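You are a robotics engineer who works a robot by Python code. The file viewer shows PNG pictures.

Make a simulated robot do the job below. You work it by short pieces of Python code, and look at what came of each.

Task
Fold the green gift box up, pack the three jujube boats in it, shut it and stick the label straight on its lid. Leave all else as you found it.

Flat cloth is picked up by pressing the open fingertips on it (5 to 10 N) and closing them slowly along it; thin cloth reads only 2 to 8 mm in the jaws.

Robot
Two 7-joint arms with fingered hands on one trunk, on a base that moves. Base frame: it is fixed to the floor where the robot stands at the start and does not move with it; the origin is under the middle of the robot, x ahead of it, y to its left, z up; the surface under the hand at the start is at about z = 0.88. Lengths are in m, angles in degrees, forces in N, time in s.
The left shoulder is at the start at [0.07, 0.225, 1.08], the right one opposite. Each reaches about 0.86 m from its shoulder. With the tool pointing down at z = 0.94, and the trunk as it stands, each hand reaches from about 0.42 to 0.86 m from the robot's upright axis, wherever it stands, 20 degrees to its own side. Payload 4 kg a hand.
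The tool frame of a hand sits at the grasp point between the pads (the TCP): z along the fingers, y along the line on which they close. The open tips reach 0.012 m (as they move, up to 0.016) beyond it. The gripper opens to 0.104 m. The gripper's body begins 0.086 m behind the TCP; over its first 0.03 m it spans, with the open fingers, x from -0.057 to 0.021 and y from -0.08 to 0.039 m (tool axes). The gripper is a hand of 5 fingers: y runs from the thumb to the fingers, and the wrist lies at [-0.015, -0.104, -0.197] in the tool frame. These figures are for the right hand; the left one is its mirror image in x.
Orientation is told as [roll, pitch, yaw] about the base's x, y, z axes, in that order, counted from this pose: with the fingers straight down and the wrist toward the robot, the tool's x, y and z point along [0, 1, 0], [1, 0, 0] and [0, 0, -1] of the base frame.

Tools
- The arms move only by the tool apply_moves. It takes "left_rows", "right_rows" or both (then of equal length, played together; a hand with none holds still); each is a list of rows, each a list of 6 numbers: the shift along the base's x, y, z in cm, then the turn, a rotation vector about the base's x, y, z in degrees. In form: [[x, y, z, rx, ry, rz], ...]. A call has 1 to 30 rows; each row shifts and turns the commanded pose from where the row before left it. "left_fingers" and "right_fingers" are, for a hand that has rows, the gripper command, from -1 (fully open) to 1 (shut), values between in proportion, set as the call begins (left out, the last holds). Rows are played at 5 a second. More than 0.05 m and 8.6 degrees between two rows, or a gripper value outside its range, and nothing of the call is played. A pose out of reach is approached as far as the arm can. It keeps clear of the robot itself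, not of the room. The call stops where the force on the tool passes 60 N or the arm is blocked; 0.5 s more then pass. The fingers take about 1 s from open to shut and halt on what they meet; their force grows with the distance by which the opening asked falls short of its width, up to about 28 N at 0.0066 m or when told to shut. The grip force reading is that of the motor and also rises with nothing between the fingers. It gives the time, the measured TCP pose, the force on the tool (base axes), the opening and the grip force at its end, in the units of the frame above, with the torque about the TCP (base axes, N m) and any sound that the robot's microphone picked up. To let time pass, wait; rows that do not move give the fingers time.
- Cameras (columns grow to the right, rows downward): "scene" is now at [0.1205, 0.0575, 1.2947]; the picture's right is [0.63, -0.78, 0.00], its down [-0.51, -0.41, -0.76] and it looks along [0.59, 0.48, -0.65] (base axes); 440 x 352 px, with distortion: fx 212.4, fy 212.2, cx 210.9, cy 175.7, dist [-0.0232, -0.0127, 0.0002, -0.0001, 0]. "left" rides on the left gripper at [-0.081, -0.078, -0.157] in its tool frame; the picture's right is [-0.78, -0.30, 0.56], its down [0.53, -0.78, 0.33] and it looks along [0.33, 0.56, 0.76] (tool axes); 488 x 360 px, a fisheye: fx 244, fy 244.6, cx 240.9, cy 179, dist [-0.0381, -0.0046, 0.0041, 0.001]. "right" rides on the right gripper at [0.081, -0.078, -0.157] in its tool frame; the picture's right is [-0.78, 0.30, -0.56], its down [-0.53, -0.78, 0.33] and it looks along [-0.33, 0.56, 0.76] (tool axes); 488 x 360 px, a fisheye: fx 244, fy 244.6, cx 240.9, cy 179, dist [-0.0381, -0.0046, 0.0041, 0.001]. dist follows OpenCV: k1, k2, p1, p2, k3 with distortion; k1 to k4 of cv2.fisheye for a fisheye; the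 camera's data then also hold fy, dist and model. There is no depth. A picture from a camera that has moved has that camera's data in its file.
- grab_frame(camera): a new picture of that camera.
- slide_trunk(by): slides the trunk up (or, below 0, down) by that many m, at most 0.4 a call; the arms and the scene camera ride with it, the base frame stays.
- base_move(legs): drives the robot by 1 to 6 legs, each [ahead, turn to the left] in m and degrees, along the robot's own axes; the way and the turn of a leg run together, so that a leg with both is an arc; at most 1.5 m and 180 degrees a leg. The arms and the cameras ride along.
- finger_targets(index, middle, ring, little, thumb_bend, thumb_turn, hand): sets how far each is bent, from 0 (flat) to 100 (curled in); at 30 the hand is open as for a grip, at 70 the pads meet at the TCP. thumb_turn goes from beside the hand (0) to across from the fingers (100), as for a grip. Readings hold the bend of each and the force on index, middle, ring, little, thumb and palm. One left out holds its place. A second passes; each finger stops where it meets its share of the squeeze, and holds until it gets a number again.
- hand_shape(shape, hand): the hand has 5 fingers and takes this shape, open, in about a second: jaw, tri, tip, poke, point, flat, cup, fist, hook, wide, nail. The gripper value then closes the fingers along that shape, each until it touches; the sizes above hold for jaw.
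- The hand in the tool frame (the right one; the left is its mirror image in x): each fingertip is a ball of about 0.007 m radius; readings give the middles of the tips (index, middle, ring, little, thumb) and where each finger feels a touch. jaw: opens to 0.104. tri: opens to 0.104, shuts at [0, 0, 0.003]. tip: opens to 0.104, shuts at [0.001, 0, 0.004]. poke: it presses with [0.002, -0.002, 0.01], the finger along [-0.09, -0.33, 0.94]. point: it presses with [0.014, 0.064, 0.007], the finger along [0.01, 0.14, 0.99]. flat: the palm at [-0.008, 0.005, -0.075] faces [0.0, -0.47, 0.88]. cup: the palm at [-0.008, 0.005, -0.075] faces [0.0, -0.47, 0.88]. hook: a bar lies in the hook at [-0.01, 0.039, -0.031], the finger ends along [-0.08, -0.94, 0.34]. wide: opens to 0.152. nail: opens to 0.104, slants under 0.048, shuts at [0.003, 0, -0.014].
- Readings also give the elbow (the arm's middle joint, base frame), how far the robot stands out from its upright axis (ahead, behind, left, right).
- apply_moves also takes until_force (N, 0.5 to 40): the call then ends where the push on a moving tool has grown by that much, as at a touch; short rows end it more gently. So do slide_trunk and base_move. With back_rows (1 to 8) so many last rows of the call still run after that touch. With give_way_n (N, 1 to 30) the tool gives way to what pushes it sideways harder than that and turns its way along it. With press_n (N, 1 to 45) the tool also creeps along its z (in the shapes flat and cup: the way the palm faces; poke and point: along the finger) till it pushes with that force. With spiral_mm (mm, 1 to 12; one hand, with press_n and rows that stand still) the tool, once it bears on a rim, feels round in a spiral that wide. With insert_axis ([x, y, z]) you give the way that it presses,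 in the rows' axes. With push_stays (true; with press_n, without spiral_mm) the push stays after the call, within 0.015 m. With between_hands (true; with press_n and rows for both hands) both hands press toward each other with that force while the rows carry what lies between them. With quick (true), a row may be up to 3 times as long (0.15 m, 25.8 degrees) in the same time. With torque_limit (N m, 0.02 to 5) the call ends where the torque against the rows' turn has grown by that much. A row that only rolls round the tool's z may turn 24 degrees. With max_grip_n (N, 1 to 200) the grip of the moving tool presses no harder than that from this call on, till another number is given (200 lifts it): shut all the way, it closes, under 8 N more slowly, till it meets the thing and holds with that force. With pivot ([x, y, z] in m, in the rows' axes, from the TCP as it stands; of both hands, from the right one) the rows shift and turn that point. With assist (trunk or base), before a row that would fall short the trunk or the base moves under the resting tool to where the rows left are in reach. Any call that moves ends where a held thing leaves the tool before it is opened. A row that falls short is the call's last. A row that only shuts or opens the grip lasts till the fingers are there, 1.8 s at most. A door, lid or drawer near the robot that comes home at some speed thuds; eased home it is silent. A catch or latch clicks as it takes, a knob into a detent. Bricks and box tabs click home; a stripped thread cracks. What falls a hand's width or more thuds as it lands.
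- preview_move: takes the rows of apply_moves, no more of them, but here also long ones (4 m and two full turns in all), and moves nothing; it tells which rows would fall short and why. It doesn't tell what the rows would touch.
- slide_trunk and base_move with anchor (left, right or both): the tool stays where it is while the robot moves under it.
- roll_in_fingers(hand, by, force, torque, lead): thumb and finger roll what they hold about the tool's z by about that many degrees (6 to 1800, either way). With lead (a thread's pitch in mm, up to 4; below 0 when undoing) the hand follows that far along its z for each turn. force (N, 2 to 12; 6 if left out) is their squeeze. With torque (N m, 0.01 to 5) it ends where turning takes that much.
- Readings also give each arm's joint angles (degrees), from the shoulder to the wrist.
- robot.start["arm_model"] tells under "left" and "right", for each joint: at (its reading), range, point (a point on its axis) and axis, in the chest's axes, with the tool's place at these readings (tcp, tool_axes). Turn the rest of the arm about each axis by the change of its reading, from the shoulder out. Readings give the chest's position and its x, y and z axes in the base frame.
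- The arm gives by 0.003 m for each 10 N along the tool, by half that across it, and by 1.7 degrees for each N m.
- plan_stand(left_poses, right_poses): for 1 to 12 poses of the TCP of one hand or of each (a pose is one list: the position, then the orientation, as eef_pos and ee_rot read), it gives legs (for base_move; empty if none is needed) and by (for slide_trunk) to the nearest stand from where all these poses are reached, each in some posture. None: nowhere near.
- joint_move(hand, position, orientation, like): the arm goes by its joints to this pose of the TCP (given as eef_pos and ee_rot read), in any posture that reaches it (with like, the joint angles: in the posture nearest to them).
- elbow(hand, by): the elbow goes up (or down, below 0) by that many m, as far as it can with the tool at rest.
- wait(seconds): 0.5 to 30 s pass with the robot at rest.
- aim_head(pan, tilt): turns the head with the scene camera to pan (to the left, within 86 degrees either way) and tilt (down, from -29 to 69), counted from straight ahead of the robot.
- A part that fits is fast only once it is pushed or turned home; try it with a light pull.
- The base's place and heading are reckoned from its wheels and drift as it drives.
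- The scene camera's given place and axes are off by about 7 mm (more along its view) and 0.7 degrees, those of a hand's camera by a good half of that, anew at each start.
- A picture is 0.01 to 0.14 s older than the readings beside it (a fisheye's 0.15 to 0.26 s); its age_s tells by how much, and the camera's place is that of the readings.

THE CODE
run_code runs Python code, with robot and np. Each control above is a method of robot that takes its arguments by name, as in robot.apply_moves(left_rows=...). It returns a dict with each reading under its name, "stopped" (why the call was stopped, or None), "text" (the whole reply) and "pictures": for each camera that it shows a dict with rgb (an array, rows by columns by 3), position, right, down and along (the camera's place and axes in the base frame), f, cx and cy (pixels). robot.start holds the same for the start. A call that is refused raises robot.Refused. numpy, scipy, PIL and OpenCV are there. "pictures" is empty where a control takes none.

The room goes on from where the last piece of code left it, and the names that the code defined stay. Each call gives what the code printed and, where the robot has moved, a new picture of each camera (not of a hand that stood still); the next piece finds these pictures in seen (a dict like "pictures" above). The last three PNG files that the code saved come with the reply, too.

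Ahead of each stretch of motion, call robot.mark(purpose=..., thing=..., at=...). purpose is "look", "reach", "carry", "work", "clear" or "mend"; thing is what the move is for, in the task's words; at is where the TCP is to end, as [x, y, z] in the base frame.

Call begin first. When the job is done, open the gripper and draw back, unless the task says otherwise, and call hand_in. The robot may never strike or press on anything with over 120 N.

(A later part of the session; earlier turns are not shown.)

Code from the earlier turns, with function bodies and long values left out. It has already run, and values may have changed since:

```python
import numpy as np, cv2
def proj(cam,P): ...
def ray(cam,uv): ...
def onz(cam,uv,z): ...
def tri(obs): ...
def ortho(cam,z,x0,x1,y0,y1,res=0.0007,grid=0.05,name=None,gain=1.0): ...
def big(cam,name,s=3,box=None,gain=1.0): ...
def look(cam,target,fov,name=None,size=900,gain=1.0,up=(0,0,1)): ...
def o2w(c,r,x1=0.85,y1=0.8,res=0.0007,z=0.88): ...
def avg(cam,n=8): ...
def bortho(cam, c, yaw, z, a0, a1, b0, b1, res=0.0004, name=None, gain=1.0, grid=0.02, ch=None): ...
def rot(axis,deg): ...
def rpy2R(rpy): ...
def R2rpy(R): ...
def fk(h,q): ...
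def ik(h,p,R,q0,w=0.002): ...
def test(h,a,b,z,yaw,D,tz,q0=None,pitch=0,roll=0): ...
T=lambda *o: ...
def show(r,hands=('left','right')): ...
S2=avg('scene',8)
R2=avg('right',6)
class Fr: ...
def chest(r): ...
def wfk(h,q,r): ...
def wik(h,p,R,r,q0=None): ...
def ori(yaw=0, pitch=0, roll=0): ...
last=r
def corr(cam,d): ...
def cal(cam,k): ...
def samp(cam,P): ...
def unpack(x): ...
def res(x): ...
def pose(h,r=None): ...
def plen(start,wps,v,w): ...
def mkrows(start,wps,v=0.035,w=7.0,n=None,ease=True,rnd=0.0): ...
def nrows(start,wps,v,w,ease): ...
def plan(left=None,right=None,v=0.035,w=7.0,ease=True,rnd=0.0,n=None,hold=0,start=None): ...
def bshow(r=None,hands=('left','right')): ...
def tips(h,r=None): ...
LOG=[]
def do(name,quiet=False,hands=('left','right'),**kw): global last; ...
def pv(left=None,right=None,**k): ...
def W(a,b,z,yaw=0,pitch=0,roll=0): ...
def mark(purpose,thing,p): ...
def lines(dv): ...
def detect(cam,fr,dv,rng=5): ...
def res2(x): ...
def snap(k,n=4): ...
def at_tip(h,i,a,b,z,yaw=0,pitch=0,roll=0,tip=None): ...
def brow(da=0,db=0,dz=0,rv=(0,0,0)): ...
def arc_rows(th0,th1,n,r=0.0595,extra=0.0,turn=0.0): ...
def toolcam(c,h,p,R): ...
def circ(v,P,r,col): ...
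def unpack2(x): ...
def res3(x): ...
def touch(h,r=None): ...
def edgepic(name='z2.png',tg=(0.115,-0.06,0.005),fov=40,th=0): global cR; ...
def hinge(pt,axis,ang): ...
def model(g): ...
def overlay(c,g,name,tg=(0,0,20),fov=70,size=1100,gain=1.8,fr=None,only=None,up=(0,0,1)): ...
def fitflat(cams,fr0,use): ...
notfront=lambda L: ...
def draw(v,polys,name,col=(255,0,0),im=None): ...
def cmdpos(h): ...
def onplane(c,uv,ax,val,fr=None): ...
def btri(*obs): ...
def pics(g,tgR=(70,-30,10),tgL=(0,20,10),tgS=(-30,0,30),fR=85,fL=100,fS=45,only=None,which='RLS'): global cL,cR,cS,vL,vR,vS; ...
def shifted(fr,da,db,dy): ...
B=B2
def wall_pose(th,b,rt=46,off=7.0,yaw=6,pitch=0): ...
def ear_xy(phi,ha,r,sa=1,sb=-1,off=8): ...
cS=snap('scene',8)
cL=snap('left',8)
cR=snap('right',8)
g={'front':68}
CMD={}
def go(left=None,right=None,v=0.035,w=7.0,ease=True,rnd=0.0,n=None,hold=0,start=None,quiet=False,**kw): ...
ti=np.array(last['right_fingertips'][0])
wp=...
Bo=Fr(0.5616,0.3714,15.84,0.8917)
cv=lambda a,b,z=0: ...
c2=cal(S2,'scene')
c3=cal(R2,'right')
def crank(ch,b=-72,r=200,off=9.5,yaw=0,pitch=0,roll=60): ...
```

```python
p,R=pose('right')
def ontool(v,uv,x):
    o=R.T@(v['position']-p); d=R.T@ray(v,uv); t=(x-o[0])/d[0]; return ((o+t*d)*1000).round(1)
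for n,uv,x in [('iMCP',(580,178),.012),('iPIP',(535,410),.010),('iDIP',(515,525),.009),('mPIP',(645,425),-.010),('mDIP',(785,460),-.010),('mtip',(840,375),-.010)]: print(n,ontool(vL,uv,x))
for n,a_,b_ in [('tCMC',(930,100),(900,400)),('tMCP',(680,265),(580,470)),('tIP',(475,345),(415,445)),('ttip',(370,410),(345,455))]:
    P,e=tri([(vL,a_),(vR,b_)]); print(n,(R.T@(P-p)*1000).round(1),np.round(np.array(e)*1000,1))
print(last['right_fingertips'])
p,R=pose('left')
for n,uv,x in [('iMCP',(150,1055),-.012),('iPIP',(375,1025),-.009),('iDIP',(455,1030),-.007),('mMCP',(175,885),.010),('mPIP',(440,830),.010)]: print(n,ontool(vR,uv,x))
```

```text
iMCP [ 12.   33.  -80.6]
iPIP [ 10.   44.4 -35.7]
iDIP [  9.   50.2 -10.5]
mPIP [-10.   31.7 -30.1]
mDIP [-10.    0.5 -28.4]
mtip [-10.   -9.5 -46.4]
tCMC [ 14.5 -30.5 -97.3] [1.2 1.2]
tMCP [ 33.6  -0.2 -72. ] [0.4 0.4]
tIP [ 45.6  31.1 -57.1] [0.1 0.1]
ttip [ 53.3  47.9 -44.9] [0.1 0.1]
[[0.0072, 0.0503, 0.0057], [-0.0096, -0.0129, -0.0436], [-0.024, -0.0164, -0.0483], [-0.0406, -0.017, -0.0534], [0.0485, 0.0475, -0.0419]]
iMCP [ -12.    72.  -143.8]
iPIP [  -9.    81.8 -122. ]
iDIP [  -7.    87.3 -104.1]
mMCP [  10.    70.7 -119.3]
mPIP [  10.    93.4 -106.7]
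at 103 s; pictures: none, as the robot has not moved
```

```python
h7=r'''
MCP=np.array([[13,33,-80],[-8,36,-81],[-28,33,-83],[-46,26,-88.]]); FL=[(46,26,16),(49,29,17),(46,27,16),(37,21,15)]
CMC=np.array([14.5,-30.5,-97.3]); TL=(44,37,22)
def chain(base,tip,L,bdir,ratio):
    d=tip-base; D=np.linalg.norm(d); u=d/D; w=bdir-u*(bdir@u); w/=np.linalg.norm(w)
    def pts(q):
        an=np.array([0,q,q*(1+ratio)]); return np.vstack([[0,0],np.cumsum(np.array(L)[:,None]*np.c_[np.cos(an),-np.sin(an)],0)])
    qs=np.linspace(0,2.0,200); ds=np.array([np.linalg.norm(pts(q)[-1]) for q in qs]); q=qs[np.argmin(np.abs(ds-D))]
    P=pts(q); a=-np.arctan2(P[-1,1],P[-1,0]); P=P@np.array([[np.cos(a),np.sin(a)],[-np.sin(a),np.cos(a)]])*D/np.linalg.norm(P[-1])
    return base+P[:,:1]*u+P[:,1:]*w
def hand_spheres(h,tips_m):
    m=np.array([1 if h=='right' else -1,1,1]); T=np.array(tips_m)*1000*m; S=[];N=[]
    def cap(p0,p1,r0,r1,name,n=None):
        n=n or max(2,int(np.linalg.norm(np.array(p1)-p0)/6)+1)
        for s in np.linspace(0,1,n): S.append(np.r_[np.array(p0)*(1-s)+np.array(p1)*s,r0*(1-s)+r1*s]); N.append(name)
    for i,nm in enumerate(('index','middle','ring','little')):
        d=T[i]-MCP[i]; J=chain(MCP[i],T[i],FL[i],np.array([0,d[2],-d[1]]),0.65)
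        cap(J[0],J[1],10,10,nm+'1'); cap(J[1],J[2],10,9,nm+'2'); cap(J[2],J[3],8.5,7,nm+'3')
        cap(MCP[i],[MCP[i][0]*0.7-4,-45,-128],13,17,'palm')
    J=chain(CMC,T[4],TL,np.array([0.5,-0.8,0.2]) if T[4][0]<30 else np.array([0.6,-0.4,0.2]),1.0)
    cap(J[0],J[1],17,13,'thumb1'); cap(J[1],J[2],11,10,'thumb2'); cap(J[2],J[3],9,7.5,'thumb3')
    cap([-13,-58,-137],[-15,-104,-197],35,45,'wrist',5); cap([86,-86,-169],[86,-86,-169],30,30,'cam',2); cap([10,-90,-170],[86,-90,-175],12,12,'cam')
    S=np.array(S); S[:,:3]*=m; return S,np.array(N)
def place(SN,t,fr=None):
    fr=fr or B; S,N=SN; P=fr.l(t[0]+S[:,:3]@t[1].T/1000)*1000; return np.c_[P,S[:,3]],N
def poly_dist(P,poly):
    n=np.cross(poly[1]-poly[0],poly[-1]-poly[0])
    if np.linalg.norm(n)<1e-6: n=np.cross(poly[2]-poly[0],poly[-1]-poly[0])
    n/=np.linalg.norm(n); h=(P-poly[0])@n; Q=P-h[:,None]*n
    best=np.full(len(P),1e9); ang=np.zeros(len(P))
    for p0,p1 in zip(poly,np.roll(poly,-1,0)):
        e=p1-p0; s=np.clip((P-p0)@e/(e@e),0,1); best=np.minimum(best,np.linalg.norm(P-p0-s[:,None]*e,axis=1))
        u=p0-Q;v=p1-Q; ang+=np.arctan2(np.cross(u,v)@n,(u*v).sum(1))
    return np.where(np.abs(ang)>3,np.abs(h),best)
OBJ={}
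def obj_dist(S,o):
    fr,hs=o; P=fr.l(B.w(S[:,:3]/1000))*1000-[0,0,hs[2]]; q=np.abs(P)-hs
    return np.linalg.norm(np.maximum(q,0),axis=1)+np.minimum(q.max(1),0)-S[:,3]
def clear(SN,t,g,skip=(),panels=None):
    S,N=place(SN,t); out={}
    for k,poly in model(g).items():
        if k.startswith('slot') or (panels is not None and k not in panels): continue
        d=poly_dist(S[:,:3],poly)-S[:,3]-0.5
        for pn,parts in skip:
            if k==pn or pn=='*': d=np.where(np.isin(N,parts),1e3,d)
        i=d.argmin(); out[k]=(round(float(d[i]),1),str(N[i]))
    for k,o in OBJ.items():
        d=obj_dist(S,o); i=d.argmin(); out[k]=(round(float(d[i]),1),str(N[i]))
    return out
def worst(c,lim=12): return {k:v for k,v in sorted(c.items(),key=lambda kv:kv[1][0]) if v[0]<lim}
def hh(SA,SB):
    D=np.linalg.norm(SA[0][:,None,:3]-SB[0][None,:,:3],axis=2)-SA[0][:,None,3]-SB[0][None,:,3]; i,j=np.unravel_index(D.argmin(),D.shape); return round(float(D[i,j]),1),str(SA[1][i]),str(SB[1][j])
'''
open('helpers7.py','w').write(h7); exec(h7)
def objfr(p0,p1,depth,hgt,z=0.889):
    # p0->p1 the near edge (left to right), world xy
    p0=np.array(p0)[:2];p1=np.array(p1)[:2]; e=p0-p1; L=np.linalg.norm(e); e/=L; f=np.array([e[1],-e[0]]); c=(p0+p1)/2+f*depth/2
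    return (Fr(c[0],c[1],np.degrees(np.arctan2(f[1],f[0])),z),np.array([depth*500,L*500,hgt*500]))
cw=lambda a,b:Bo.w([a/1000,b/1000,0])
OBJ['table']=objfr(cw(-199+0.209*310,310),cw(-199-0.209*650,-650),0.44,0.05,z=0.839)
OBJ['yellow']=objfr(cw(80,-186),cw(57,-285),0.044,0.042); OBJ['white']=objfr(cw(118,126),cw(146,30),0.044,0.042)
OBJ['red']=objfr(cw(-62,-254),cw(-163,-234),-0.044,0.042); OBJ['red']=(OBJ['red'][0],np.abs(OBJ['red'][1]))
for n,uv,c_ in [('disp',[(977,713),(1102,743),(1140,705)],c2)]: print([onz(c_,np.array(u)/3,0.889).round(3) for u in uv])
OBJ['disp']=objfr(onz(c2,np.array((977,713))/3,0.889),onz(c2,np.array((1102,743))/3,0.889),0.125,0.072)
OBJ['shelf']=objfr((0.68,0.385),(0.72,-0.12),0.1,0.3,z=1.185); OBJ['wall']=objfr((0.775,0.7),(0.858,-0.3),0.1,1.0)
for k,o in OBJ.items(): print(k,(B.l(o[0].o)*1000).round(0),round(o[0].yaw-B.yaw),o[1].round(0))
SR=hand_spheres('right',last['right_fingertips'])
from scipy.optimize import minimize
def gch(ch): return dict(front=65,efR=87,back=max(0,ch-5.5),lid=7.5 if ch>5 else 0)
q=last['right_joint angles']; x=np.array([30,0,50.]); res=[]
for ch in (-3,15,35,55,75,95,118,142):
    x0=x.copy()
    def cost(x,ret=False):
        t=crank(ch,yaw=x[0],pitch=x[1],roll=x[2]); qq,ep,er,mg=wik('right',*t,last,q)
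        c=clear(SR,t,gch(ch),skip=[('flap',['index3','index2'])],panels=['flap','lid','wR','ebR','efR']); dm=min(v[0] for v in c.values())
        fb=(B.R.T@t[1][:,2])[1]
        J=max(0,8-dm)**2*0.3+max(0,12-mg)**2*0.2+er**2+max(0,0.8-fb)**2*3000+max(0,qq[5]+25)**2*0.05+np.sum((x-x0)**2)*0.004
        return (qq,mg,worst(c),fb) if ret else J
    s=minimize(cost,x,method='Nelder-Mead',options=dict(maxfev=90,initial_simplex=x+np.vstack([np.zeros(3),np.eye(3)*15]))); x=s.x
    q,mg,wc,fb=cost(x,True); res.append((ch,x.copy())); print(ch,x.round(0),round(s.fun,1),q.round(0),round(mg),round(fb,2),wc)
```

```text
[array([0.597, 0.044, 0.889]), array([ 0.599, -0.076,  0.889]), array([ 0.657, -0.123,  0.889])]
table [   9. -213.  -53.] -8 [220. 490.  25.]
yellow [ 119. -232.   -3.] -9 [22. 51. 21.]
white [162.  96.  -3.] 20 [22. 50. 21.]
red [ -80. -226.   -3.] -98 [22. 51. 21.]
disp [  29. -396.   -3.] -11 [62. 60. 36.]
shelf [ 149. -267.  293.] -8 [ 50. 253. 150.]
wall [ 277. -225.   -3.] -7 [ 50. 502. 500.]
-3 [-4.  1. 53.] 5.0 [-38.  53. -44. 131. -61. -25. 139.] 13 0.8 {'flap': (6.9, 'index1')}
15 [ -8. -12.  58.] 1.0 [-14.  60. -78. 133. -88. -51. 161.] 11 0.82 {}
35 [-14. -27.  64.] 1.3 [ -6.  58. -85. 133. -98. -62. 161.] 11 0.83 {}
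55 [-18. -39.  70.] 0.8 [   3.   58.  -84.  132. -101.  -63.  160.] 12 0.82 {}
75 [-20. -44.  71.] 0.1 [  7.  58. -73. 132. -94. -56. 160.] 12 0.82 {}
95 [-20. -44.  71.] 0.0 [ -1.  51. -49. 128. -88. -38. 160.] 12 0.81 {}
118 [-18. -26.  64.] 1.5 [ -8.  26. -19. 127.  -1. -24.  76.] 17 0.8 {}
142 [-17. -16.  61.] 0.5 [  4.  26. -22. 115.  12. -30.  74.] 29 0.8 {'wR': (7.9, 'little1')}
at 103 s; pictures: none, as the robot has not moved
```

```python
def settle(h,**tg):
    r=do('finger_targets',hand=h,quiet=True,**tg); order=['index','middle','ring','little']
    for i in range(4):
        b=last[h+'_bend']; err=[abs(b[j]-tg[k]) for j,k in enumerate(order) if k in tg]
        prev=np.array(last[h+'_fingertips'])
        if err and max(err)<=5: break
        do('wait',seconds=0.5,quiet=True)
        if np.abs(np.array(last[h+'_fingertips'])-prev).max()<0.002: break
    print(h,'bend',last[h+'_bend'],last[h+'_fingertips'])
tR=W(-235,-225,45,85)
mark("clear","green gift box, far right ear",at_tip('right',0,0,-135,70,tip=ti))
go(right=[at_tip('right',0,30,-100,28,tip=ti),at_tip('right',0,18,-122,32,tip=ti),at_tip('right',0,0,-135,65,8,tip=ti)],v=0.02,rnd=0.5,start='cmd',quiet=True)
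cl=cmdpos('left'); c0=B.l(cl[0])*1000
mark("reach","green gift box, lid",tR)
go(left=[W(c0[0],c0[1],5,-90),W(-35,110,25,-90),W(6,188,18,-90,3)],right=[W(-150,-190,70,50),tR],start={'left':cl},v=0.03,w=7.5,rnd=0.6)
settle('left',index=0,middle=0,ring=0); settle('right',index=0)
print(tips('left'),tips('right'),last['right_joint angles'],sep='\n')
pics({'front':65,'efR':87},tgR=(0,-80,20),tgL=(0,50,10),fR=70,which='RLS')
```

```text
t 108.0 stopped None
L box [  6.6 188.3  21.7] rpy [ -1.4   6.9 -90.2] F [-0.2 -0.2 -0.8] gap 0.151 wide bend [14.0, 16.0, 13.0, 0.0, 0.0, 100.0] ff [0.1, 0.0, 0.0, 0.0, 0.0, 0.0]
R box [-234.  -225.2   45.3] rpy [-0.2  0.2 84.9] F [-0.6 -0.1 -0.6] gap 0.0477 fingers bend [34.0, 92.0, 92.0, 92.0, 34.0, 38.0] ff [0.0, 0.0, 0.1, 0.0, 0.0, 0.0]
  | left joints allow a turn about the tool's z of: [120.0, -170.0] | right joints allow a turn about the tool's z of: [10.0, -200.0]
left bend [0.0, 2.0, 0.0, 0.0, 0.0, 100.0] [[-0.0117, 0.0959, -0.0245], [0.0111, 0.1052, -0.0177], [0.0321, 0.0982, -0.0243], [0.0462, 0.0781, -0.0378], [-0.0001, -0.084, -0.0155]]
right bend [1.0, 92.0, 92.0, 92.0, 34.0, 37.0] [[0.0123, 0.0937, -0.0215], [-0.0096, -0.0129, -0.0436], [-0.024, -0.0164, -0.0483], [-0.0406, -0.017, -0.0534], [0.0485, 0.0475, -0.0419]]
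[[ -4.7  90.   34.7]
 [ 17.7  79.7  28.6]
 [ 39.1  87.8  33.1]
 [ 53.6 106.1  48.6]
 [  7.3 269.7  47.1]]
[[-238.  -130.9   66.3]
 [-225.7 -239.    88.9]
 [-211.7 -243.7   93.6]
 [-195.2 -245.8   98.8]
 [-278.2 -173.7   86.8]]
[54.7, 90.5, -92.0, 139.1, 85.7, -34.8, -41.4]
at 113 s; pictures: scene, right, left, zR.png, zL.png, zS.png
```

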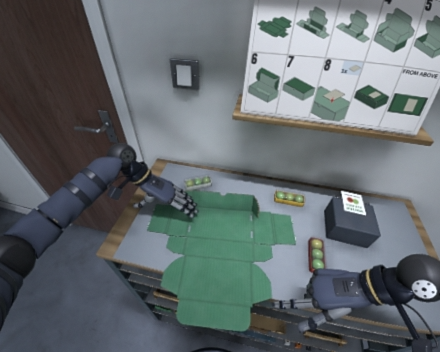

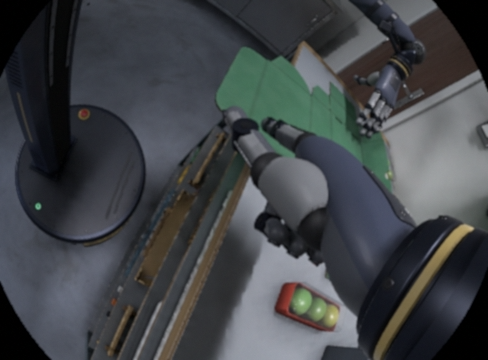

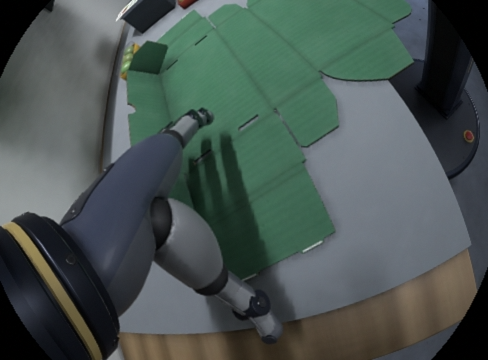

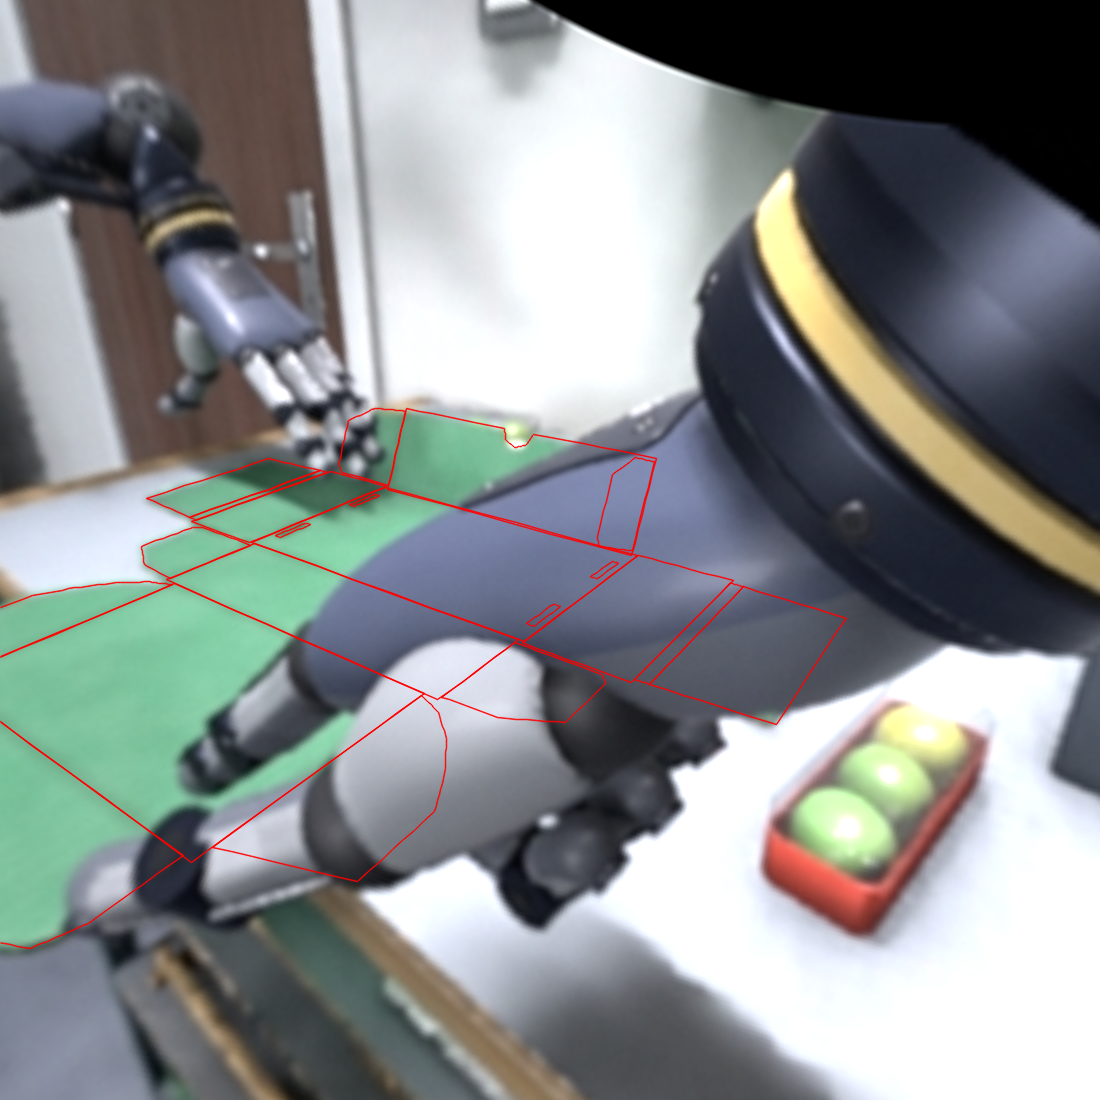

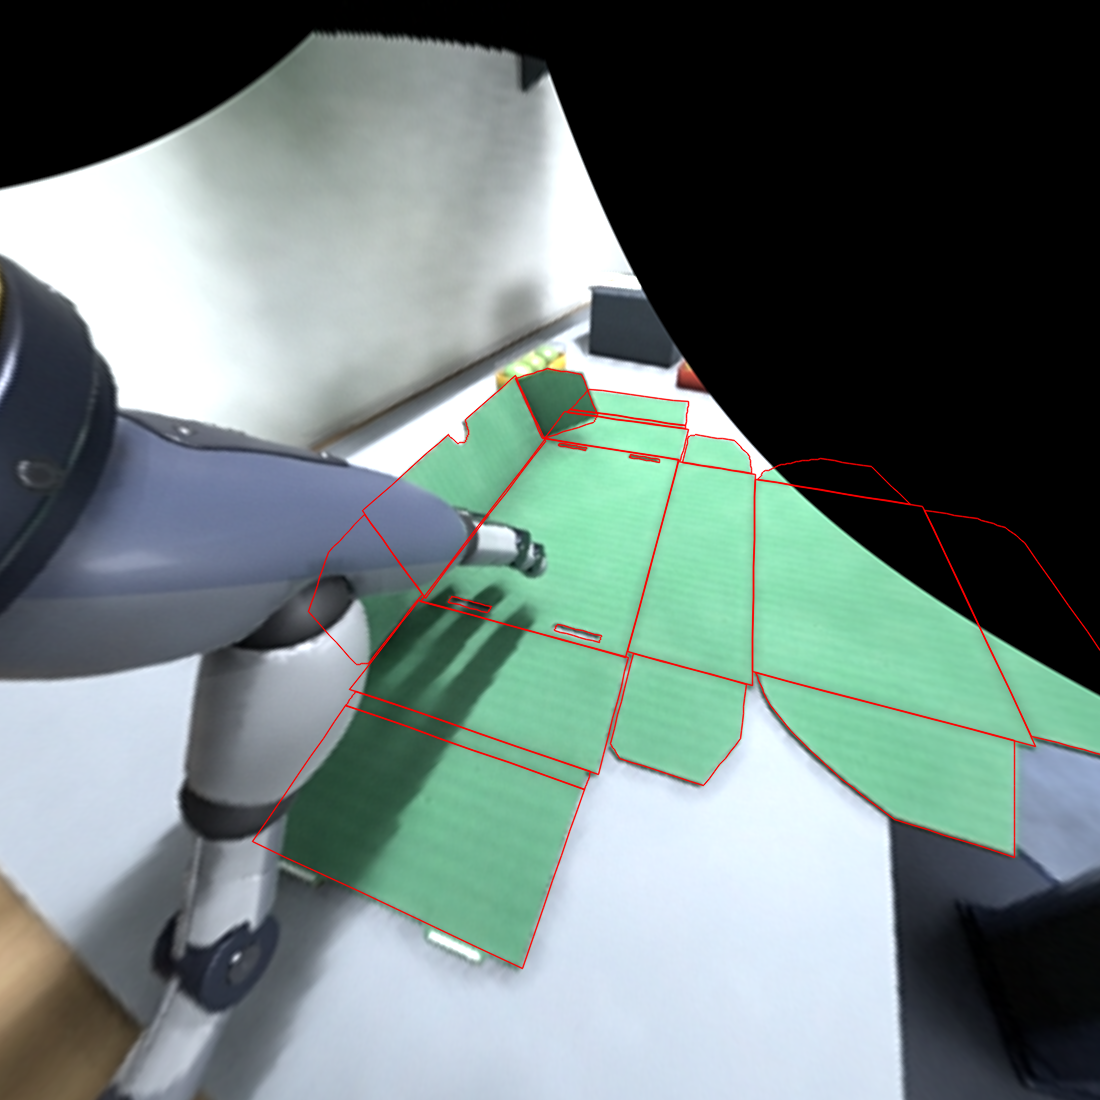

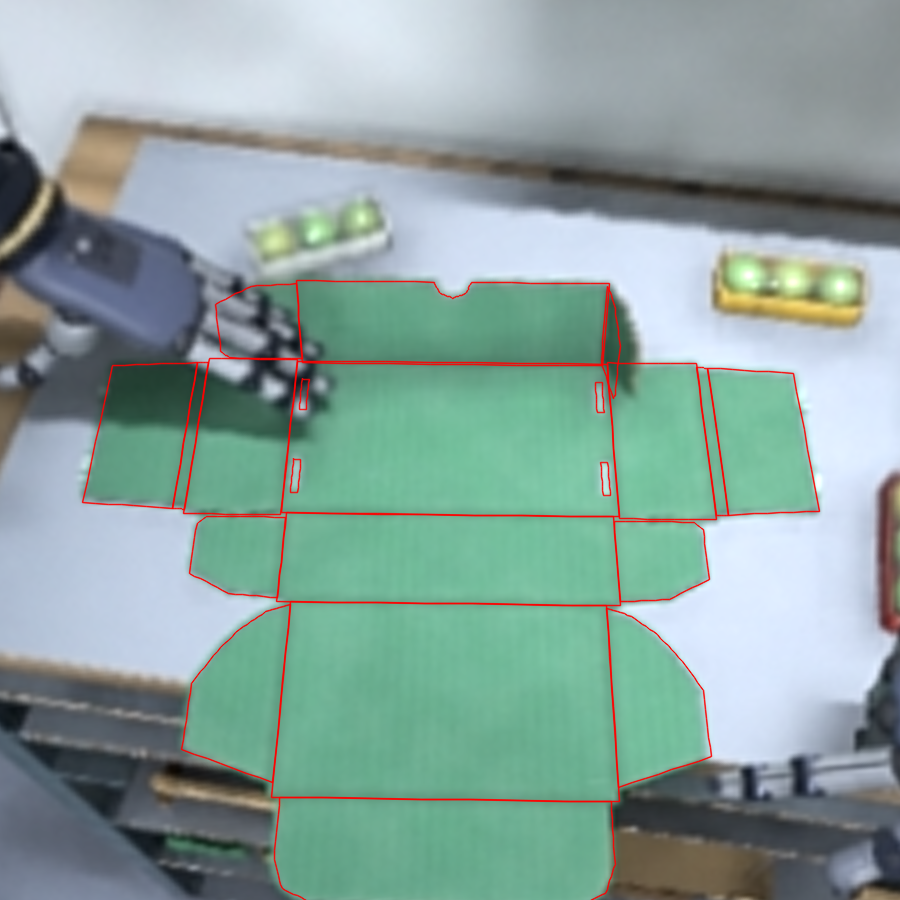

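```python
OBJ['red']=objfr(B.w([-0.128,-0.243,0]),B.w([-0.135,-0.287,0]),0.104,0.042)
SR=hand_spheres('right',last['right_fingertips']); SL=hand_spheres('left',last['left_fingertips'])
ti=np.array(last['right_fingertips'][0]); tm=np.array(last['left_fingertips'][1])
tL=at_tip('left',1,22,78,7,-90,3,0,tip=tm); print(B.l(tL[0])*1000,(place(SL,tL)[0][SL[1]=='thumb3'][-1]).round(0))
for ch in (100,115,130,142): print(ch,worst(clear(SL,tL,gch(ch),skip=[('base',['middle3','index3','ring3']),('table',['middle3','index3','ring3']),('sL',['middle3','index3','ring3'])])))
def gch(ch): return dict(front=65,efR=75,back=max(0,ch-5.5),lid=7.5 if ch>5 else 0)
def crank(ch,b=-73,r=200,off=12,yaw=85,pitch=0,roll=0):
    f=np.radians(ch); a=-57.7-r*np.cos(f)-off*np.sin(f); z=-1+r*np.sin(f)-off*np.cos(f)
    return at_tip('right',0,a,b,z,yaw,pitch,roll,tip=ti)
for name,fo in [('A',lambda ch:(np.interp(ch,[0,60,142],[80,80,85]),np.interp(ch,[0,60,142],[-8,-8,-8]),np.interp(ch,[0,60,142],[-15,0,0]))),('B',lambda ch:(np.interp(ch,[0,60,142],[80,80,85]),np.interp(ch,[0,60,142],[-8,-8,-8]),np.interp(ch,[0,60,142],[15,0,0])))]:
    q=last['right_joint angles']
    for ch in (-3,15,35,55,75,95,118,142):
        y_,p_,r_=fo(ch); t=crank(ch,yaw=y_,pitch=p_,roll=r_); q,ep,er,mg=wik('right',*t,last,q)
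        print(name,ch,q.round(0),round(er,1),round(mg),worst(clear(SR,t,gch(ch)),10))
```

```text
[ 11.2        185.71082063  -7.58283648] [ 11. 269.  12.   8.]
100 {'table': (2.7, 'middle3'), 'efL': (3.2, 'little3'), 'front': (4.6, 'little3')}
115 {'table': (2.7, 'middle3'), 'efL': (3.2, 'little3'), 'front': (4.6, 'little3')}
130 {'wL': (-2.7, 'index1'), 'table': (2.7, 'middle3'), 'efL': (3.2, 'little3'), 'front': (4.6, 'little3')}
142 {'wL': (-10.4, 'index1'), 'lid': (2.3, 'index2'), 'table': (2.7, 'middle3'), 'efL': (3.2, 'little3'), 'back': (3.5, 'index2'), 'front': (4.6, 'little3'), 'ebL': (5.3, 'index2')}
A -3 [  0.  74. -66. 134.  -1. -20.  14.] 0.0 10 {'flap': (-7.3, 'index2')}
A 15 [  4.  81. -61. 143.  21. -23.   4.] 0.0 1 {'flap': (-9.3, 'index2')}
A 35 [ -6.  83. -30. 144.  73. -30. -29.] 3.7 0 {'flap': (-8.3, 'index2')}
A 55 [ 21.  81. -39. 141.  88. -43. -26.] 0.0 3 {'flap': (-4.7, 'index2')}
A 75 [ 36.  72. -41. 130.  98. -57. -30.] 0.0 14 {'flap': (0.8, 'index2')}
A 95 [ 50.  63. -48. 115. 102. -63. -36.] 0.0 29 {'flap': (4.8, 'index3')}
A 118 [ 56.  53. -52.  95. 103. -68. -47.] 0.0 47 {'flap': (4.8, 'index3')}
A 142 [ 57.  41. -52.  72. 101. -72. -62.] 0.0 43 {'shelf': (-29.6, 'wrist'), 'flap': (4.8, 'index3')}
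B -3 [  3.  67. -52. 122.  89. -37. -48.] 0.0 22 {'table': (-10.1, 'little1'), 'flap': (-7.4, 'index2'), 'wR': (5.8, 'ring1')}
B 15 [  8.  76. -53. 133.  85. -34. -38.] 0.0 11 {'flap': (-8.0, 'index2')}
B 35 [ 14.  81. -47. 140.  86. -37. -30.] 0.0 4 {'flap': (-8.6, 'index2')}
B 55 [ 20.  80. -37. 140.  91. -46. -27.] 0.0 4 {'flap': (-5.4, 'index2')}
B 75 [ 36.  72. -41. 130.  98. -57. -30.] 0.0 14 {'flap': (0.8, 'index2')}
B 95 [ 50.  63. -48. 115. 102. -63. -36.] 0.0 29 {'flap': (4.8, 'index3')}
B 118 [ 56.  53. -52.  95. 103. -68. -47.] 0.0 47 {'flap': (4.8, 'index3')}
B 142 [ 57.  41. -52.  72. 101. -72. -62.] 0.0 43 {'shelf': (-29.6, 'wrist'), 'flap': (4.8, 'index3')}
at 113 s; pictures: none, as the robot has not moved
```

```python
sk=[('base',['middle3','index3','ring3']),('table',['middle3','index3','ring3']),('sL',['middle3','index3','ring3'])]
for a_,b_,y_,p_,r_ in [(22,90,-90,1,0),(18,90,-100,1,0),(14,90,-105,1,0),(20,88,-95,1,8),(20,88,-95,1,-8),(10,90,-110,1,0)]:
    tL=at_tip('left',1,a_,b_,7,y_,p_,r_,tip=tm); print(a_,b_,y_,p_,r_,worst(clear(SL,tL,gch(142),skip=sk),8))
KO={-8:(88,-12,-14),15:(88,-18,-8),35:(88,-22,-2),55:(86,-22,0),75:(82,-22,0),95:(78,-24,0),118:(72,-28,0),142:(66,-30,0)}
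q=last['right_joint angles']
for ch,(y_,p_,r_) in KO.items():
    t=crank(ch,yaw=y_,pitch=p_,roll=r_,off=np.interp(ch,[0,90,142],[13,9,8])); q,ep,er,mg=wik('right',*t,last,q)
    print(ch,q.round(0),round(er,1),round(mg),worst(clear(SR,t,gch(ch)),25))
```

```text
22 90 -90 1 0 {'wL': (-8.0, 'index1'), 'table': (0.8, 'thumb3'), 'efL': (2.8, 'little3'), 'ebL': (5.9, 'index2')}
18 90 -100 1 0 {'wL': (-6.0, 'index1'), 'table': (1.2, 'thumb3'), 'efL': (2.4, 'little3'), 'ebL': (6.6, 'index2'), 'front': (7.9, 'little3')}
14 90 -105 1 0 {'wL': (-4.7, 'index1'), 'table': (1.0, 'thumb3'), 'efL': (4.5, 'little3'), 'ebL': (5.0, 'index2'), 'front': (7.0, 'little3')}
20 88 -95 1 8 {'wL': (-5.0, 'middle1'), 'table': (-0.6, 'thumb3'), 'ebL': (2.0, 'index2'), 'efL': (7.0, 'little3')}
20 88 -95 1 -8 {'wL': (-9.9, 'index1'), 'efL': (-1.6, 'little3'), 'table': (2.4, 'thumb3'), 'front': (6.8, 'little3')}
10 90 -110 1 0 {'wL': (-3.6, 'index1'), 'table': (0.8, 'thumb3'), 'ebL': (3.4, 'index2'), 'efL': (6.8, 'little3'), 'front': (7.5, 'little3')}
-8 [  3.  71. -65. 124.  53. -10. -41.] 0.0 20 {'table': (-5.5, 'little2'), 'flap': (7.0, 'index1'), 'wR': (7.1, 'little1')}
15 [ -0.  78. -53. 131.  96. -15. -72.] 0.0 13 {'flap': (-8.2, 'index2'), 'wR': (12.8, 'ring1'), 'lid': (24.2, 'index3')}
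35 [-15.  73. -22. 132. 107. -34. -70.] 0.0 12 {'flap': (-6.7, 'index2'), 'wR': (9.8, 'ring1'), 'lid': (23.9, 'index3')}
55 [ -9.  60.  -7. 131. 102. -55. -54.] 0.0 13 {'flap': (-4.5, 'index2'), 'wR': (18.0, 'ring2'), 'lid': (23.6, 'index3')}
75 [  6.  59. -12. 125. 102. -58. -47.] 0.0 19 {'flap': (-0.7, 'index2'), 'lid': (23.3, 'index3'), 'wR': (23.5, 'middle2')}
95 [ 17.  54. -17. 115. 100. -60. -46.] 0.0 29 {'flap': (1.7, 'index3'), 'wR': (22.9, 'middle2'), 'lid': (23.1, 'index3')}
118 [ 22.  44. -18. 102.  96. -60. -51.] 0.0 42 {'flap': (1.3, 'index3'), 'wR': (18.2, 'middle2'), 'lid': (23.0, 'index3')}
142 [ 23.  33. -17.  87.  91. -58. -59.] 0.0 56 {'flap': (0.8, 'index3'), 'wR': (19.0, 'middle2'), 'lid': (22.9, 'index3')}
at 113 s; pictures: none, as the robot has not moved
```

```python
KO={-10:(88,-3,-10),15:(88,-12,-3),35:(88,-18,0),55:(86,-20,0),75:(82,-22,0),95:(78,-24,0),118:(72,-28,0),142:(66,-30,0)}
def crk(ch,b=-73):
    ks=sorted(KO); o=[np.interp(ch,ks,[KO[k][i] for k in ks]) for i in range(3)]
    return crank(ch,b=b,r=199,yaw=o[0],pitch=o[1],roll=o[2],off=np.interp(ch,[0,90,142],[13,9,7.5]))
for ch,b_ in [(-9,-110),(-9,-73),(-3,-73),(5,-73)]: print(ch,b_,worst(clear(SR,crk(ch,b_),gch(0)),25))
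print(worst(clear(SR,at_tip('right',0,-256,-120,10,88,-2,-8,tip=ti),gch(0)),25))
```

```text
-9 -110 {'table': (-14.7, 'little2')}
-9 -73 {'table': (-9.4, 'little2'), 'wR': (-1.5, 'little1'), 'flap': (2.6, 'index1'), 'lid': (22.3, 'index1')}
-3 -73 {'flap': (-9.3, 'index2'), 'table': (-6.5, 'little2'), 'wR': (3.5, 'little1'), 'lid': (21.2, 'index2')}
5 -73 {'flap': (-3.9, 'index3'), 'table': (11.9, 'ring2'), 'wR': (13.8, 'ring1'), 'lid': (21.2, 'index3')}
{'table': (22.7, 'ring2')}
at 113 s; pictures: none, as the robot has not moved
```

```python
best=[]
for y_ in (60,70,80,90):
  for p_ in (-20,-10,0):
    for r_ in (-25,-10,5,20,35):
        for z_ in (-24,-30,-36,-42):
            t=at_tip('right',0,-257,-74,z_,y_,p_,r_,tip=ti); c=clear(SR,t,gch(0),panels=['flap','wR','lid'])
            if c['flap'][0]>2: break
        t2=at_tip('right',0,-257,-106,z_,y_,p_,r_,tip=ti); c2_=clear(SR,t2,gch(0),panels=['flap','wR','lid'])
        dm=min(c['table'][0],c['wR'][0],c2_['table'][0])
        if dm>3 and c['flap'][0]>2:
            q,ep,er,mg=wik('right',*t,last); best.append((y_,p_,r_,z_,dm,q.round(0).tolist(),round(er,1),round(mg)))
for b_ in best: print(b_)
```

```text
(60, -20, -25, -30, 42.2, [-10.0, 64.0, -78.0, 127.0, 105.0, 46.0, -105.0], np.float64(0.0), 17)
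(60, -20, -10, -30, 34.7, [-4.0, 69.0, -78.0, 127.0, 110.0, 30.0, -93.0], np.float64(0.0), 17)
(60, -20, 5, -30, 18.4, [-1.0, 71.0, -73.0, 124.0, 100.0, 12.0, -68.0], np.float64(0.0), 20)
(60, -10, -25, -36, 43.7, [-1.0, 64.0, -86.0, 134.0, 125.0, 53.0, -124.0], np.float64(0.0), 10)
(60, -10, -10, -42, 33.5, [14.0, 69.0, -95.0, 133.0, 136.0, 38.0, -114.0], np.float64(0.0), 11)
(60, -10, 5, -42, 16.4, [-2.0, 71.0, -68.0, 129.0, -12.0, -17.0, 47.0], np.float64(0.0), 15)
(70, -20, -25, -30, 30.4, [-7.0, 68.0, -75.0, 126.0, 102.0, 33.0, -101.0], np.float64(0.0), 18)
(70, -20, -10, -30, 17.9, [1.0, 71.0, -75.0, 125.0, 104.0, 17.0, -87.0], np.float64(0.0), 19)
(70, -10, -25, -36, 29.5, [-6.0, 69.0, -73.0, 133.0, -50.0, -36.0, 50.0], np.float64(0.0), 11)
(70, -10, -10, -42, 17.2, [-3.0, 71.0, -69.0, 131.0, -23.0, -21.0, 41.0], np.float64(0.0), 13)
(80, -20, -25, -30, 14.1, [-5.0, 70.0, -70.0, 123.0, 92.0, 19.0, -91.0], np.float64(0.0), 21)
(80, -10, -25, -36, 14.2, [-3.0, 71.0, -70.0, 131.0, -42.0, -23.0, 42.0], np.float64(0.0), 13)
(80, 0, -25, -42, 15.7, [-2.0, 69.0, -68.0, 137.0, -16.0, -36.0, 15.0], np.float64(0.0), 7)
at 113 s; pictures: none, as the robot has not moved
```

```python
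KO={-9:(78,-1,-15),10:(82,-4,-8),30:(86,-14,0),55:(86,-20,0),75:(82,-22,0),95:(78,-24,0),118:(72,-28,0),142:(66,-30,0)}
def crk(ch,b=-74):
    ks=sorted(KO); o=[np.interp(ch,ks,[KO[k][i] for k in ks]) for i in range(3)]
    return crank(ch,b=b,r=np.interp(ch,[0,30],[208,199]),yaw=o[0],pitch=o[1],roll=o[2],off=np.interp(ch,[0,90,142],[13,9,7.5]))
appr=[at_tip('right',0,-262,-122,10,80,-1,-12,tip=ti),crk(-8,-108),crk(-8)]
sweep=[crk(ch) for ch in np.r_[-3,np.linspace(3,141,18)]]
q=last['right_joint angles']
for t,ch in zip(appr+sweep,np.r_[0,0,0,0,np.linspace(3,141,18)]):
    q,ep,er,mg=wik('right',*t,last,q); print(round(ch),q.round(0),round(mg),worst(clear(SR,t,gch(ch)),15))
pv(right=appr+sweep,v=0.028);
```

```text
0 [  3.  88. -63. 142.  17. -22.   5.] 2 {}
0 [ -0.  77. -67. 135.  -1. -24.  15.] 9 {'table': (12.2, 'little1')}
0 [  0.  70. -66. 136.   3. -32.  10.] 8 {'flap': (2.9, 'index1')}
0 [  1.  73. -65. 138.   9. -31.   6.] 6 {'flap': (-6.3, 'index2')}
3 [  3.  76. -63. 140.  20. -30.   0.] 4 {'flap': (-4.5, 'index3')}
11 [  6.  79. -59. 142.  37. -29. -10.] 2 {'flap': (-9.0, 'index2')}
19 [  9.  81. -57. 141.  61. -25. -27.] 3 {'flap': (-9.4, 'index2')}
27 [ 10.  82. -52. 138.  87. -27. -47.] 6 {'flap': (-8.7, 'index2')}
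35 [  5.  81. -41. 136.  99. -31. -54.] 8 {'flap': (-7.8, 'index2')}
44 [ -3.  78. -27. 135. 103. -36. -55.] 9 {'flap': (-6.6, 'index2')}
52 [ -9.  66. -10. 133. 101. -51. -53.] 11 {'flap': (-5.3, 'index2')}
60 [ -4.  62.  -9. 130. 101. -56. -51.] 14 {'flap': (-3.8, 'index2')}
68 [  1.  61. -10. 128. 102. -57. -48.] 16 {'flap': (-2.2, 'index2')}
76 [  6.  59. -12. 125. 102. -59. -47.] 19 {'flap': (-0.5, 'index2')}
84 [ 11.  57. -14. 121. 101. -60. -46.] 23 {'flap': (1.2, 'index2')}
92 [ 16.  54. -17. 117. 101. -60. -46.] 27 {'flap': (1.7, 'index3')}
100 [ 18.  51. -18. 112.  99. -61. -47.] 32 {'flap': (1.5, 'index3')}
109 [ 20.  48. -18. 107.  98. -60. -48.] 37 {'flap': (1.2, 'index3')}
117 [ 21.  44. -18. 102.  96. -60. -51.] 42 {'flap': (1.0, 'index3')}
125 [ 22.  41. -18.  98.  95. -60. -53.] 46 {'flap': (0.8, 'index3')}
133 [ 23.  37. -18.  92.  93. -59. -56.] 52 {'flap': (0.5, 'index3')}
141 [ 23.  34. -17.  87.  92. -58. -59.] 57 {'flap': (0.3, 'index3')}
every row is in reach
right fingertips at the last pose, as now bent (base frame): [[0.653, 0.313, 1.023], [0.654, 0.207, 0.988], [0.667, 0.2, 0.99], [0.683, 0.193, 0.995], [0.607, 0.272, 1.017]]
at 113 s; pictures: scene
```

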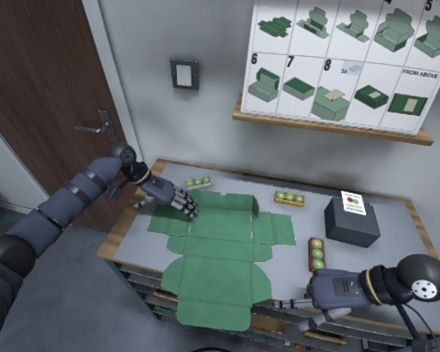

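```python
tL=at_tip('left',1,16,89,10,-103,3,2,tip=tm)
mark("reach","green gift box, lid",appr[-1])
go(left=[at_tip('left',1,16,87,22,-101,4,1,tip=tm),tL],right=appr,v=0.025,rnd=0.5)
mark("work","green gift box, hold the floor down",tL)
do('apply_moves',left_rows=[brow(dz=-2)]*2+[[0]*6]*3,press_n=20,push_stays=True)
print(touch('left'),touch('right'),tips('right')[0],last['right_joint angles'])
pics({'front':65,'efR':75},tgR=(-240,-60,0),fR=60,which='R')
```

```text
t 115.3 stopped None
L box [ 28.8 198.1  -3.8] rpy [   2.3    2.9 -102.9] F [-0.6 -0.7  0.6] gap 0.1656 fingers bend [0.0, 0.0, 0.0, 0.0, 0.0, 100.0] ff [0.0, 0.0, 0.0, 0.0, 0.0, 0.1]
R box [-265.3 -168.9  -62.2] rpy [-14.2  -1.4  78.5] F [-0.6 -0.2  0.1] gap 0.0483 fingers bend [0.0, 92.0, 92.0, 92.0, 34.0, 39.0] ff [0.0, 0.0, 0.0, 0.1, 0.0, 0.0]
  | left joints allow a turn about the tool's z of: [100.0, -200.0] | right joints allow a turn about the tool's z of: [180.0, -230.0]
t 116.8 stopped None
L box [ 31.4 197.6 -17.3] rpy [   3.     1.  -102.8] F [-0.3  4.8 17.3] gap 0.1688 fingers bend [0.0, 0.0, 0.0, 0.0, 0.0, 100.0] ff [0.1, 11.9, 0.1, 0.1, 5.2, 0.1]
R box [-266.2 -169.2  -61.5] rpy [-14.3  -1.4  78.6] F [-0.6  0.4 -0.6] gap 0.0483 fingers bend [0.0, 92.0, 92.0, 92.0, 34.0, 39.0] ff [0.1, 0.1, 0.0, 0.0, 0.0, 0.0]
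  | left_mean force: [-0.21, 4.7, 14.23] | left_still pressing with: 20 | left_touch: [-, [0.0097, 0.1088, -0.0192], -, -, [-0.0014, -0.0775, -0.014]] | right_mean force: [0.02, 0.14, 0.29] | left joints allow a turn about the tool's z of: [90.0, -210.0]
[(1, 'box', [15.7, 89.2, 0.5], 'rel', [-0.1, -0.1, -3.6]), (4, 'box', [46.4, 273.4, -2.0], 'rel', [-2.1, -6.2, -2.1])] None [-264.4  -71.3  -38.6] [34.5, 71.8, -103.9, 135.6, -11.9, -31.7, 31.3]
at 117 s; pictures: scene, right, left, zR.png
```

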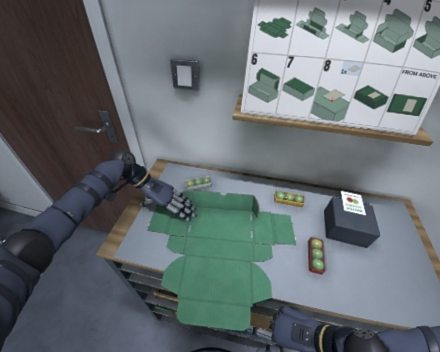

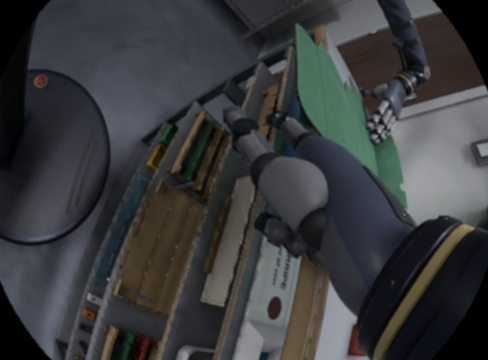

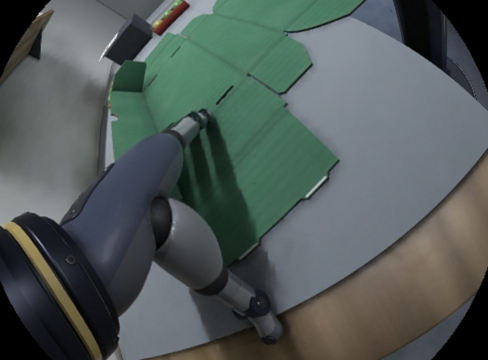

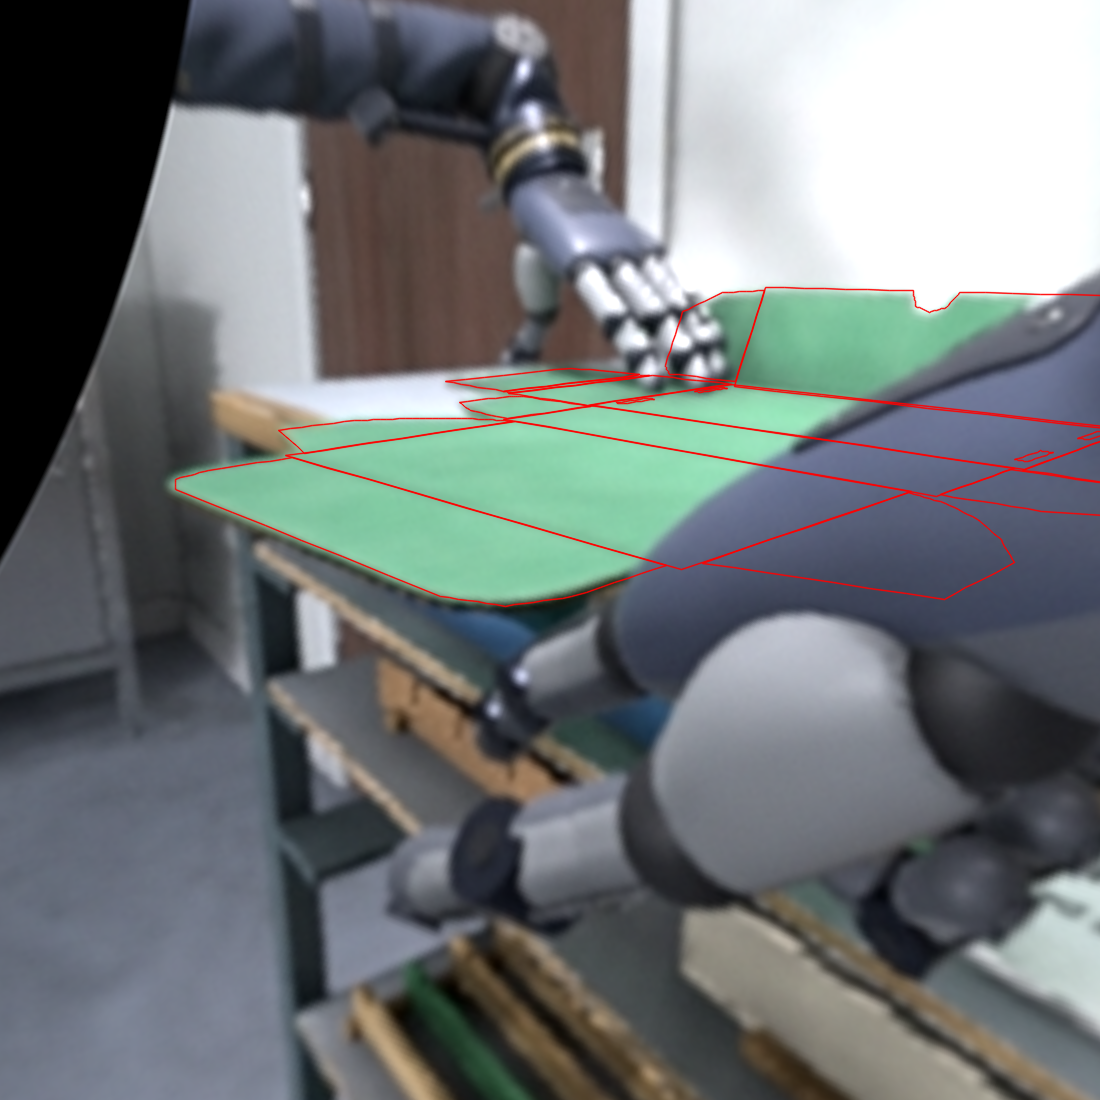

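```python
do('apply_moves',left_rows=[[0]*6]*2,press_n=28,push_stays=True,hands=('left',))
mark("work","green gift box, near wall",sweep[8])
go(right=sweep[:9],v=0.022,start='cmd',hold=2)
print(touch('left'),touch('right'))
pics(gch(60),tgS=(-60,0,40),tgL=(-60,30,40),which='LS')
```

```text
t 117.7 stopped None
L box [ 31.5 197.1 -17.8] rpy [   3.3    0.5 -103. ] F [-1.8  6.2 27.1] gap 0.1666 fingers bend [0.0, 0.0, 0.0, 0.0, 0.0, 100.0] ff [4.3, 13.0, 0.1, 0.0, 10.1, 0.1]
  | left_mean force: [-2.02, 5.75, 24.0] | left_still pressing with: 28 | left_touch: [[-0.0117, 0.0968, -0.02], [0.0106, 0.1087, -0.0195], -, -, [-0.0008, -0.0768, -0.0148]] | right_mean force: [0.04, 0.03, -0.05] | left joints allow a turn about the tool's z of: [90.0, -220.0]
t 121.8 stopped None
L box [ 31.9 198.7 -19.5] rpy [   3.1    1.4 -102.8] F [-0.4  6.6 27.7] gap 0.1708 fingers bend [0.0, 0.0, 0.0, 0.0, 0.0, 100.0] ff [0.0, 14.0, 0.7, 0.0, 12.3, 0.0]
R box [-162.2 -154.3  112. ] rpy [ -0.1 -20.7  85.5] F [-1.2  0.5  0.4] gap 0.0513 fingers bend [8.0, 92.0, 92.0, 92.0, 34.0, 37.0] ff [1.3, 0.0, 0.1, 0.0, 0.0, 0.0]
  | left_mean force: [-1.56, 5.67, 26.83] | left_still pressing with: 28 | left_touch: [-, [0.01, 0.1116, -0.0201], [0.0345, 0.0989, -0.0195], -, [-0.0005, -0.0758, -0.0152]] | right_mean force: [-1.09, -0.5, -0.4] | right_touch: [[-0.0021, 0.0786, -0.036], -, -, -, -] | right joints allow a turn about the tool's z of: [10.0, -200.0]
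[(1, 'box', [15.8, 87.4, -1.6], 'rel', [-1.1, -0.0, -5.8]), (2, 'box', [42.5, 94.4, -0.6], 'rel', [-0.4, -0.7, -5.5]), (4, 'box', [47.3, 272.5, -2.5], 'rel', [-1.3, -8.8, -1.2])] [(0, 'box', [-155.5, -93.8, 173.5], 'rel', [4.1, -17.1, 14.8])]
at 122 s; pictures: scene, right, zL.png, zS.png
```

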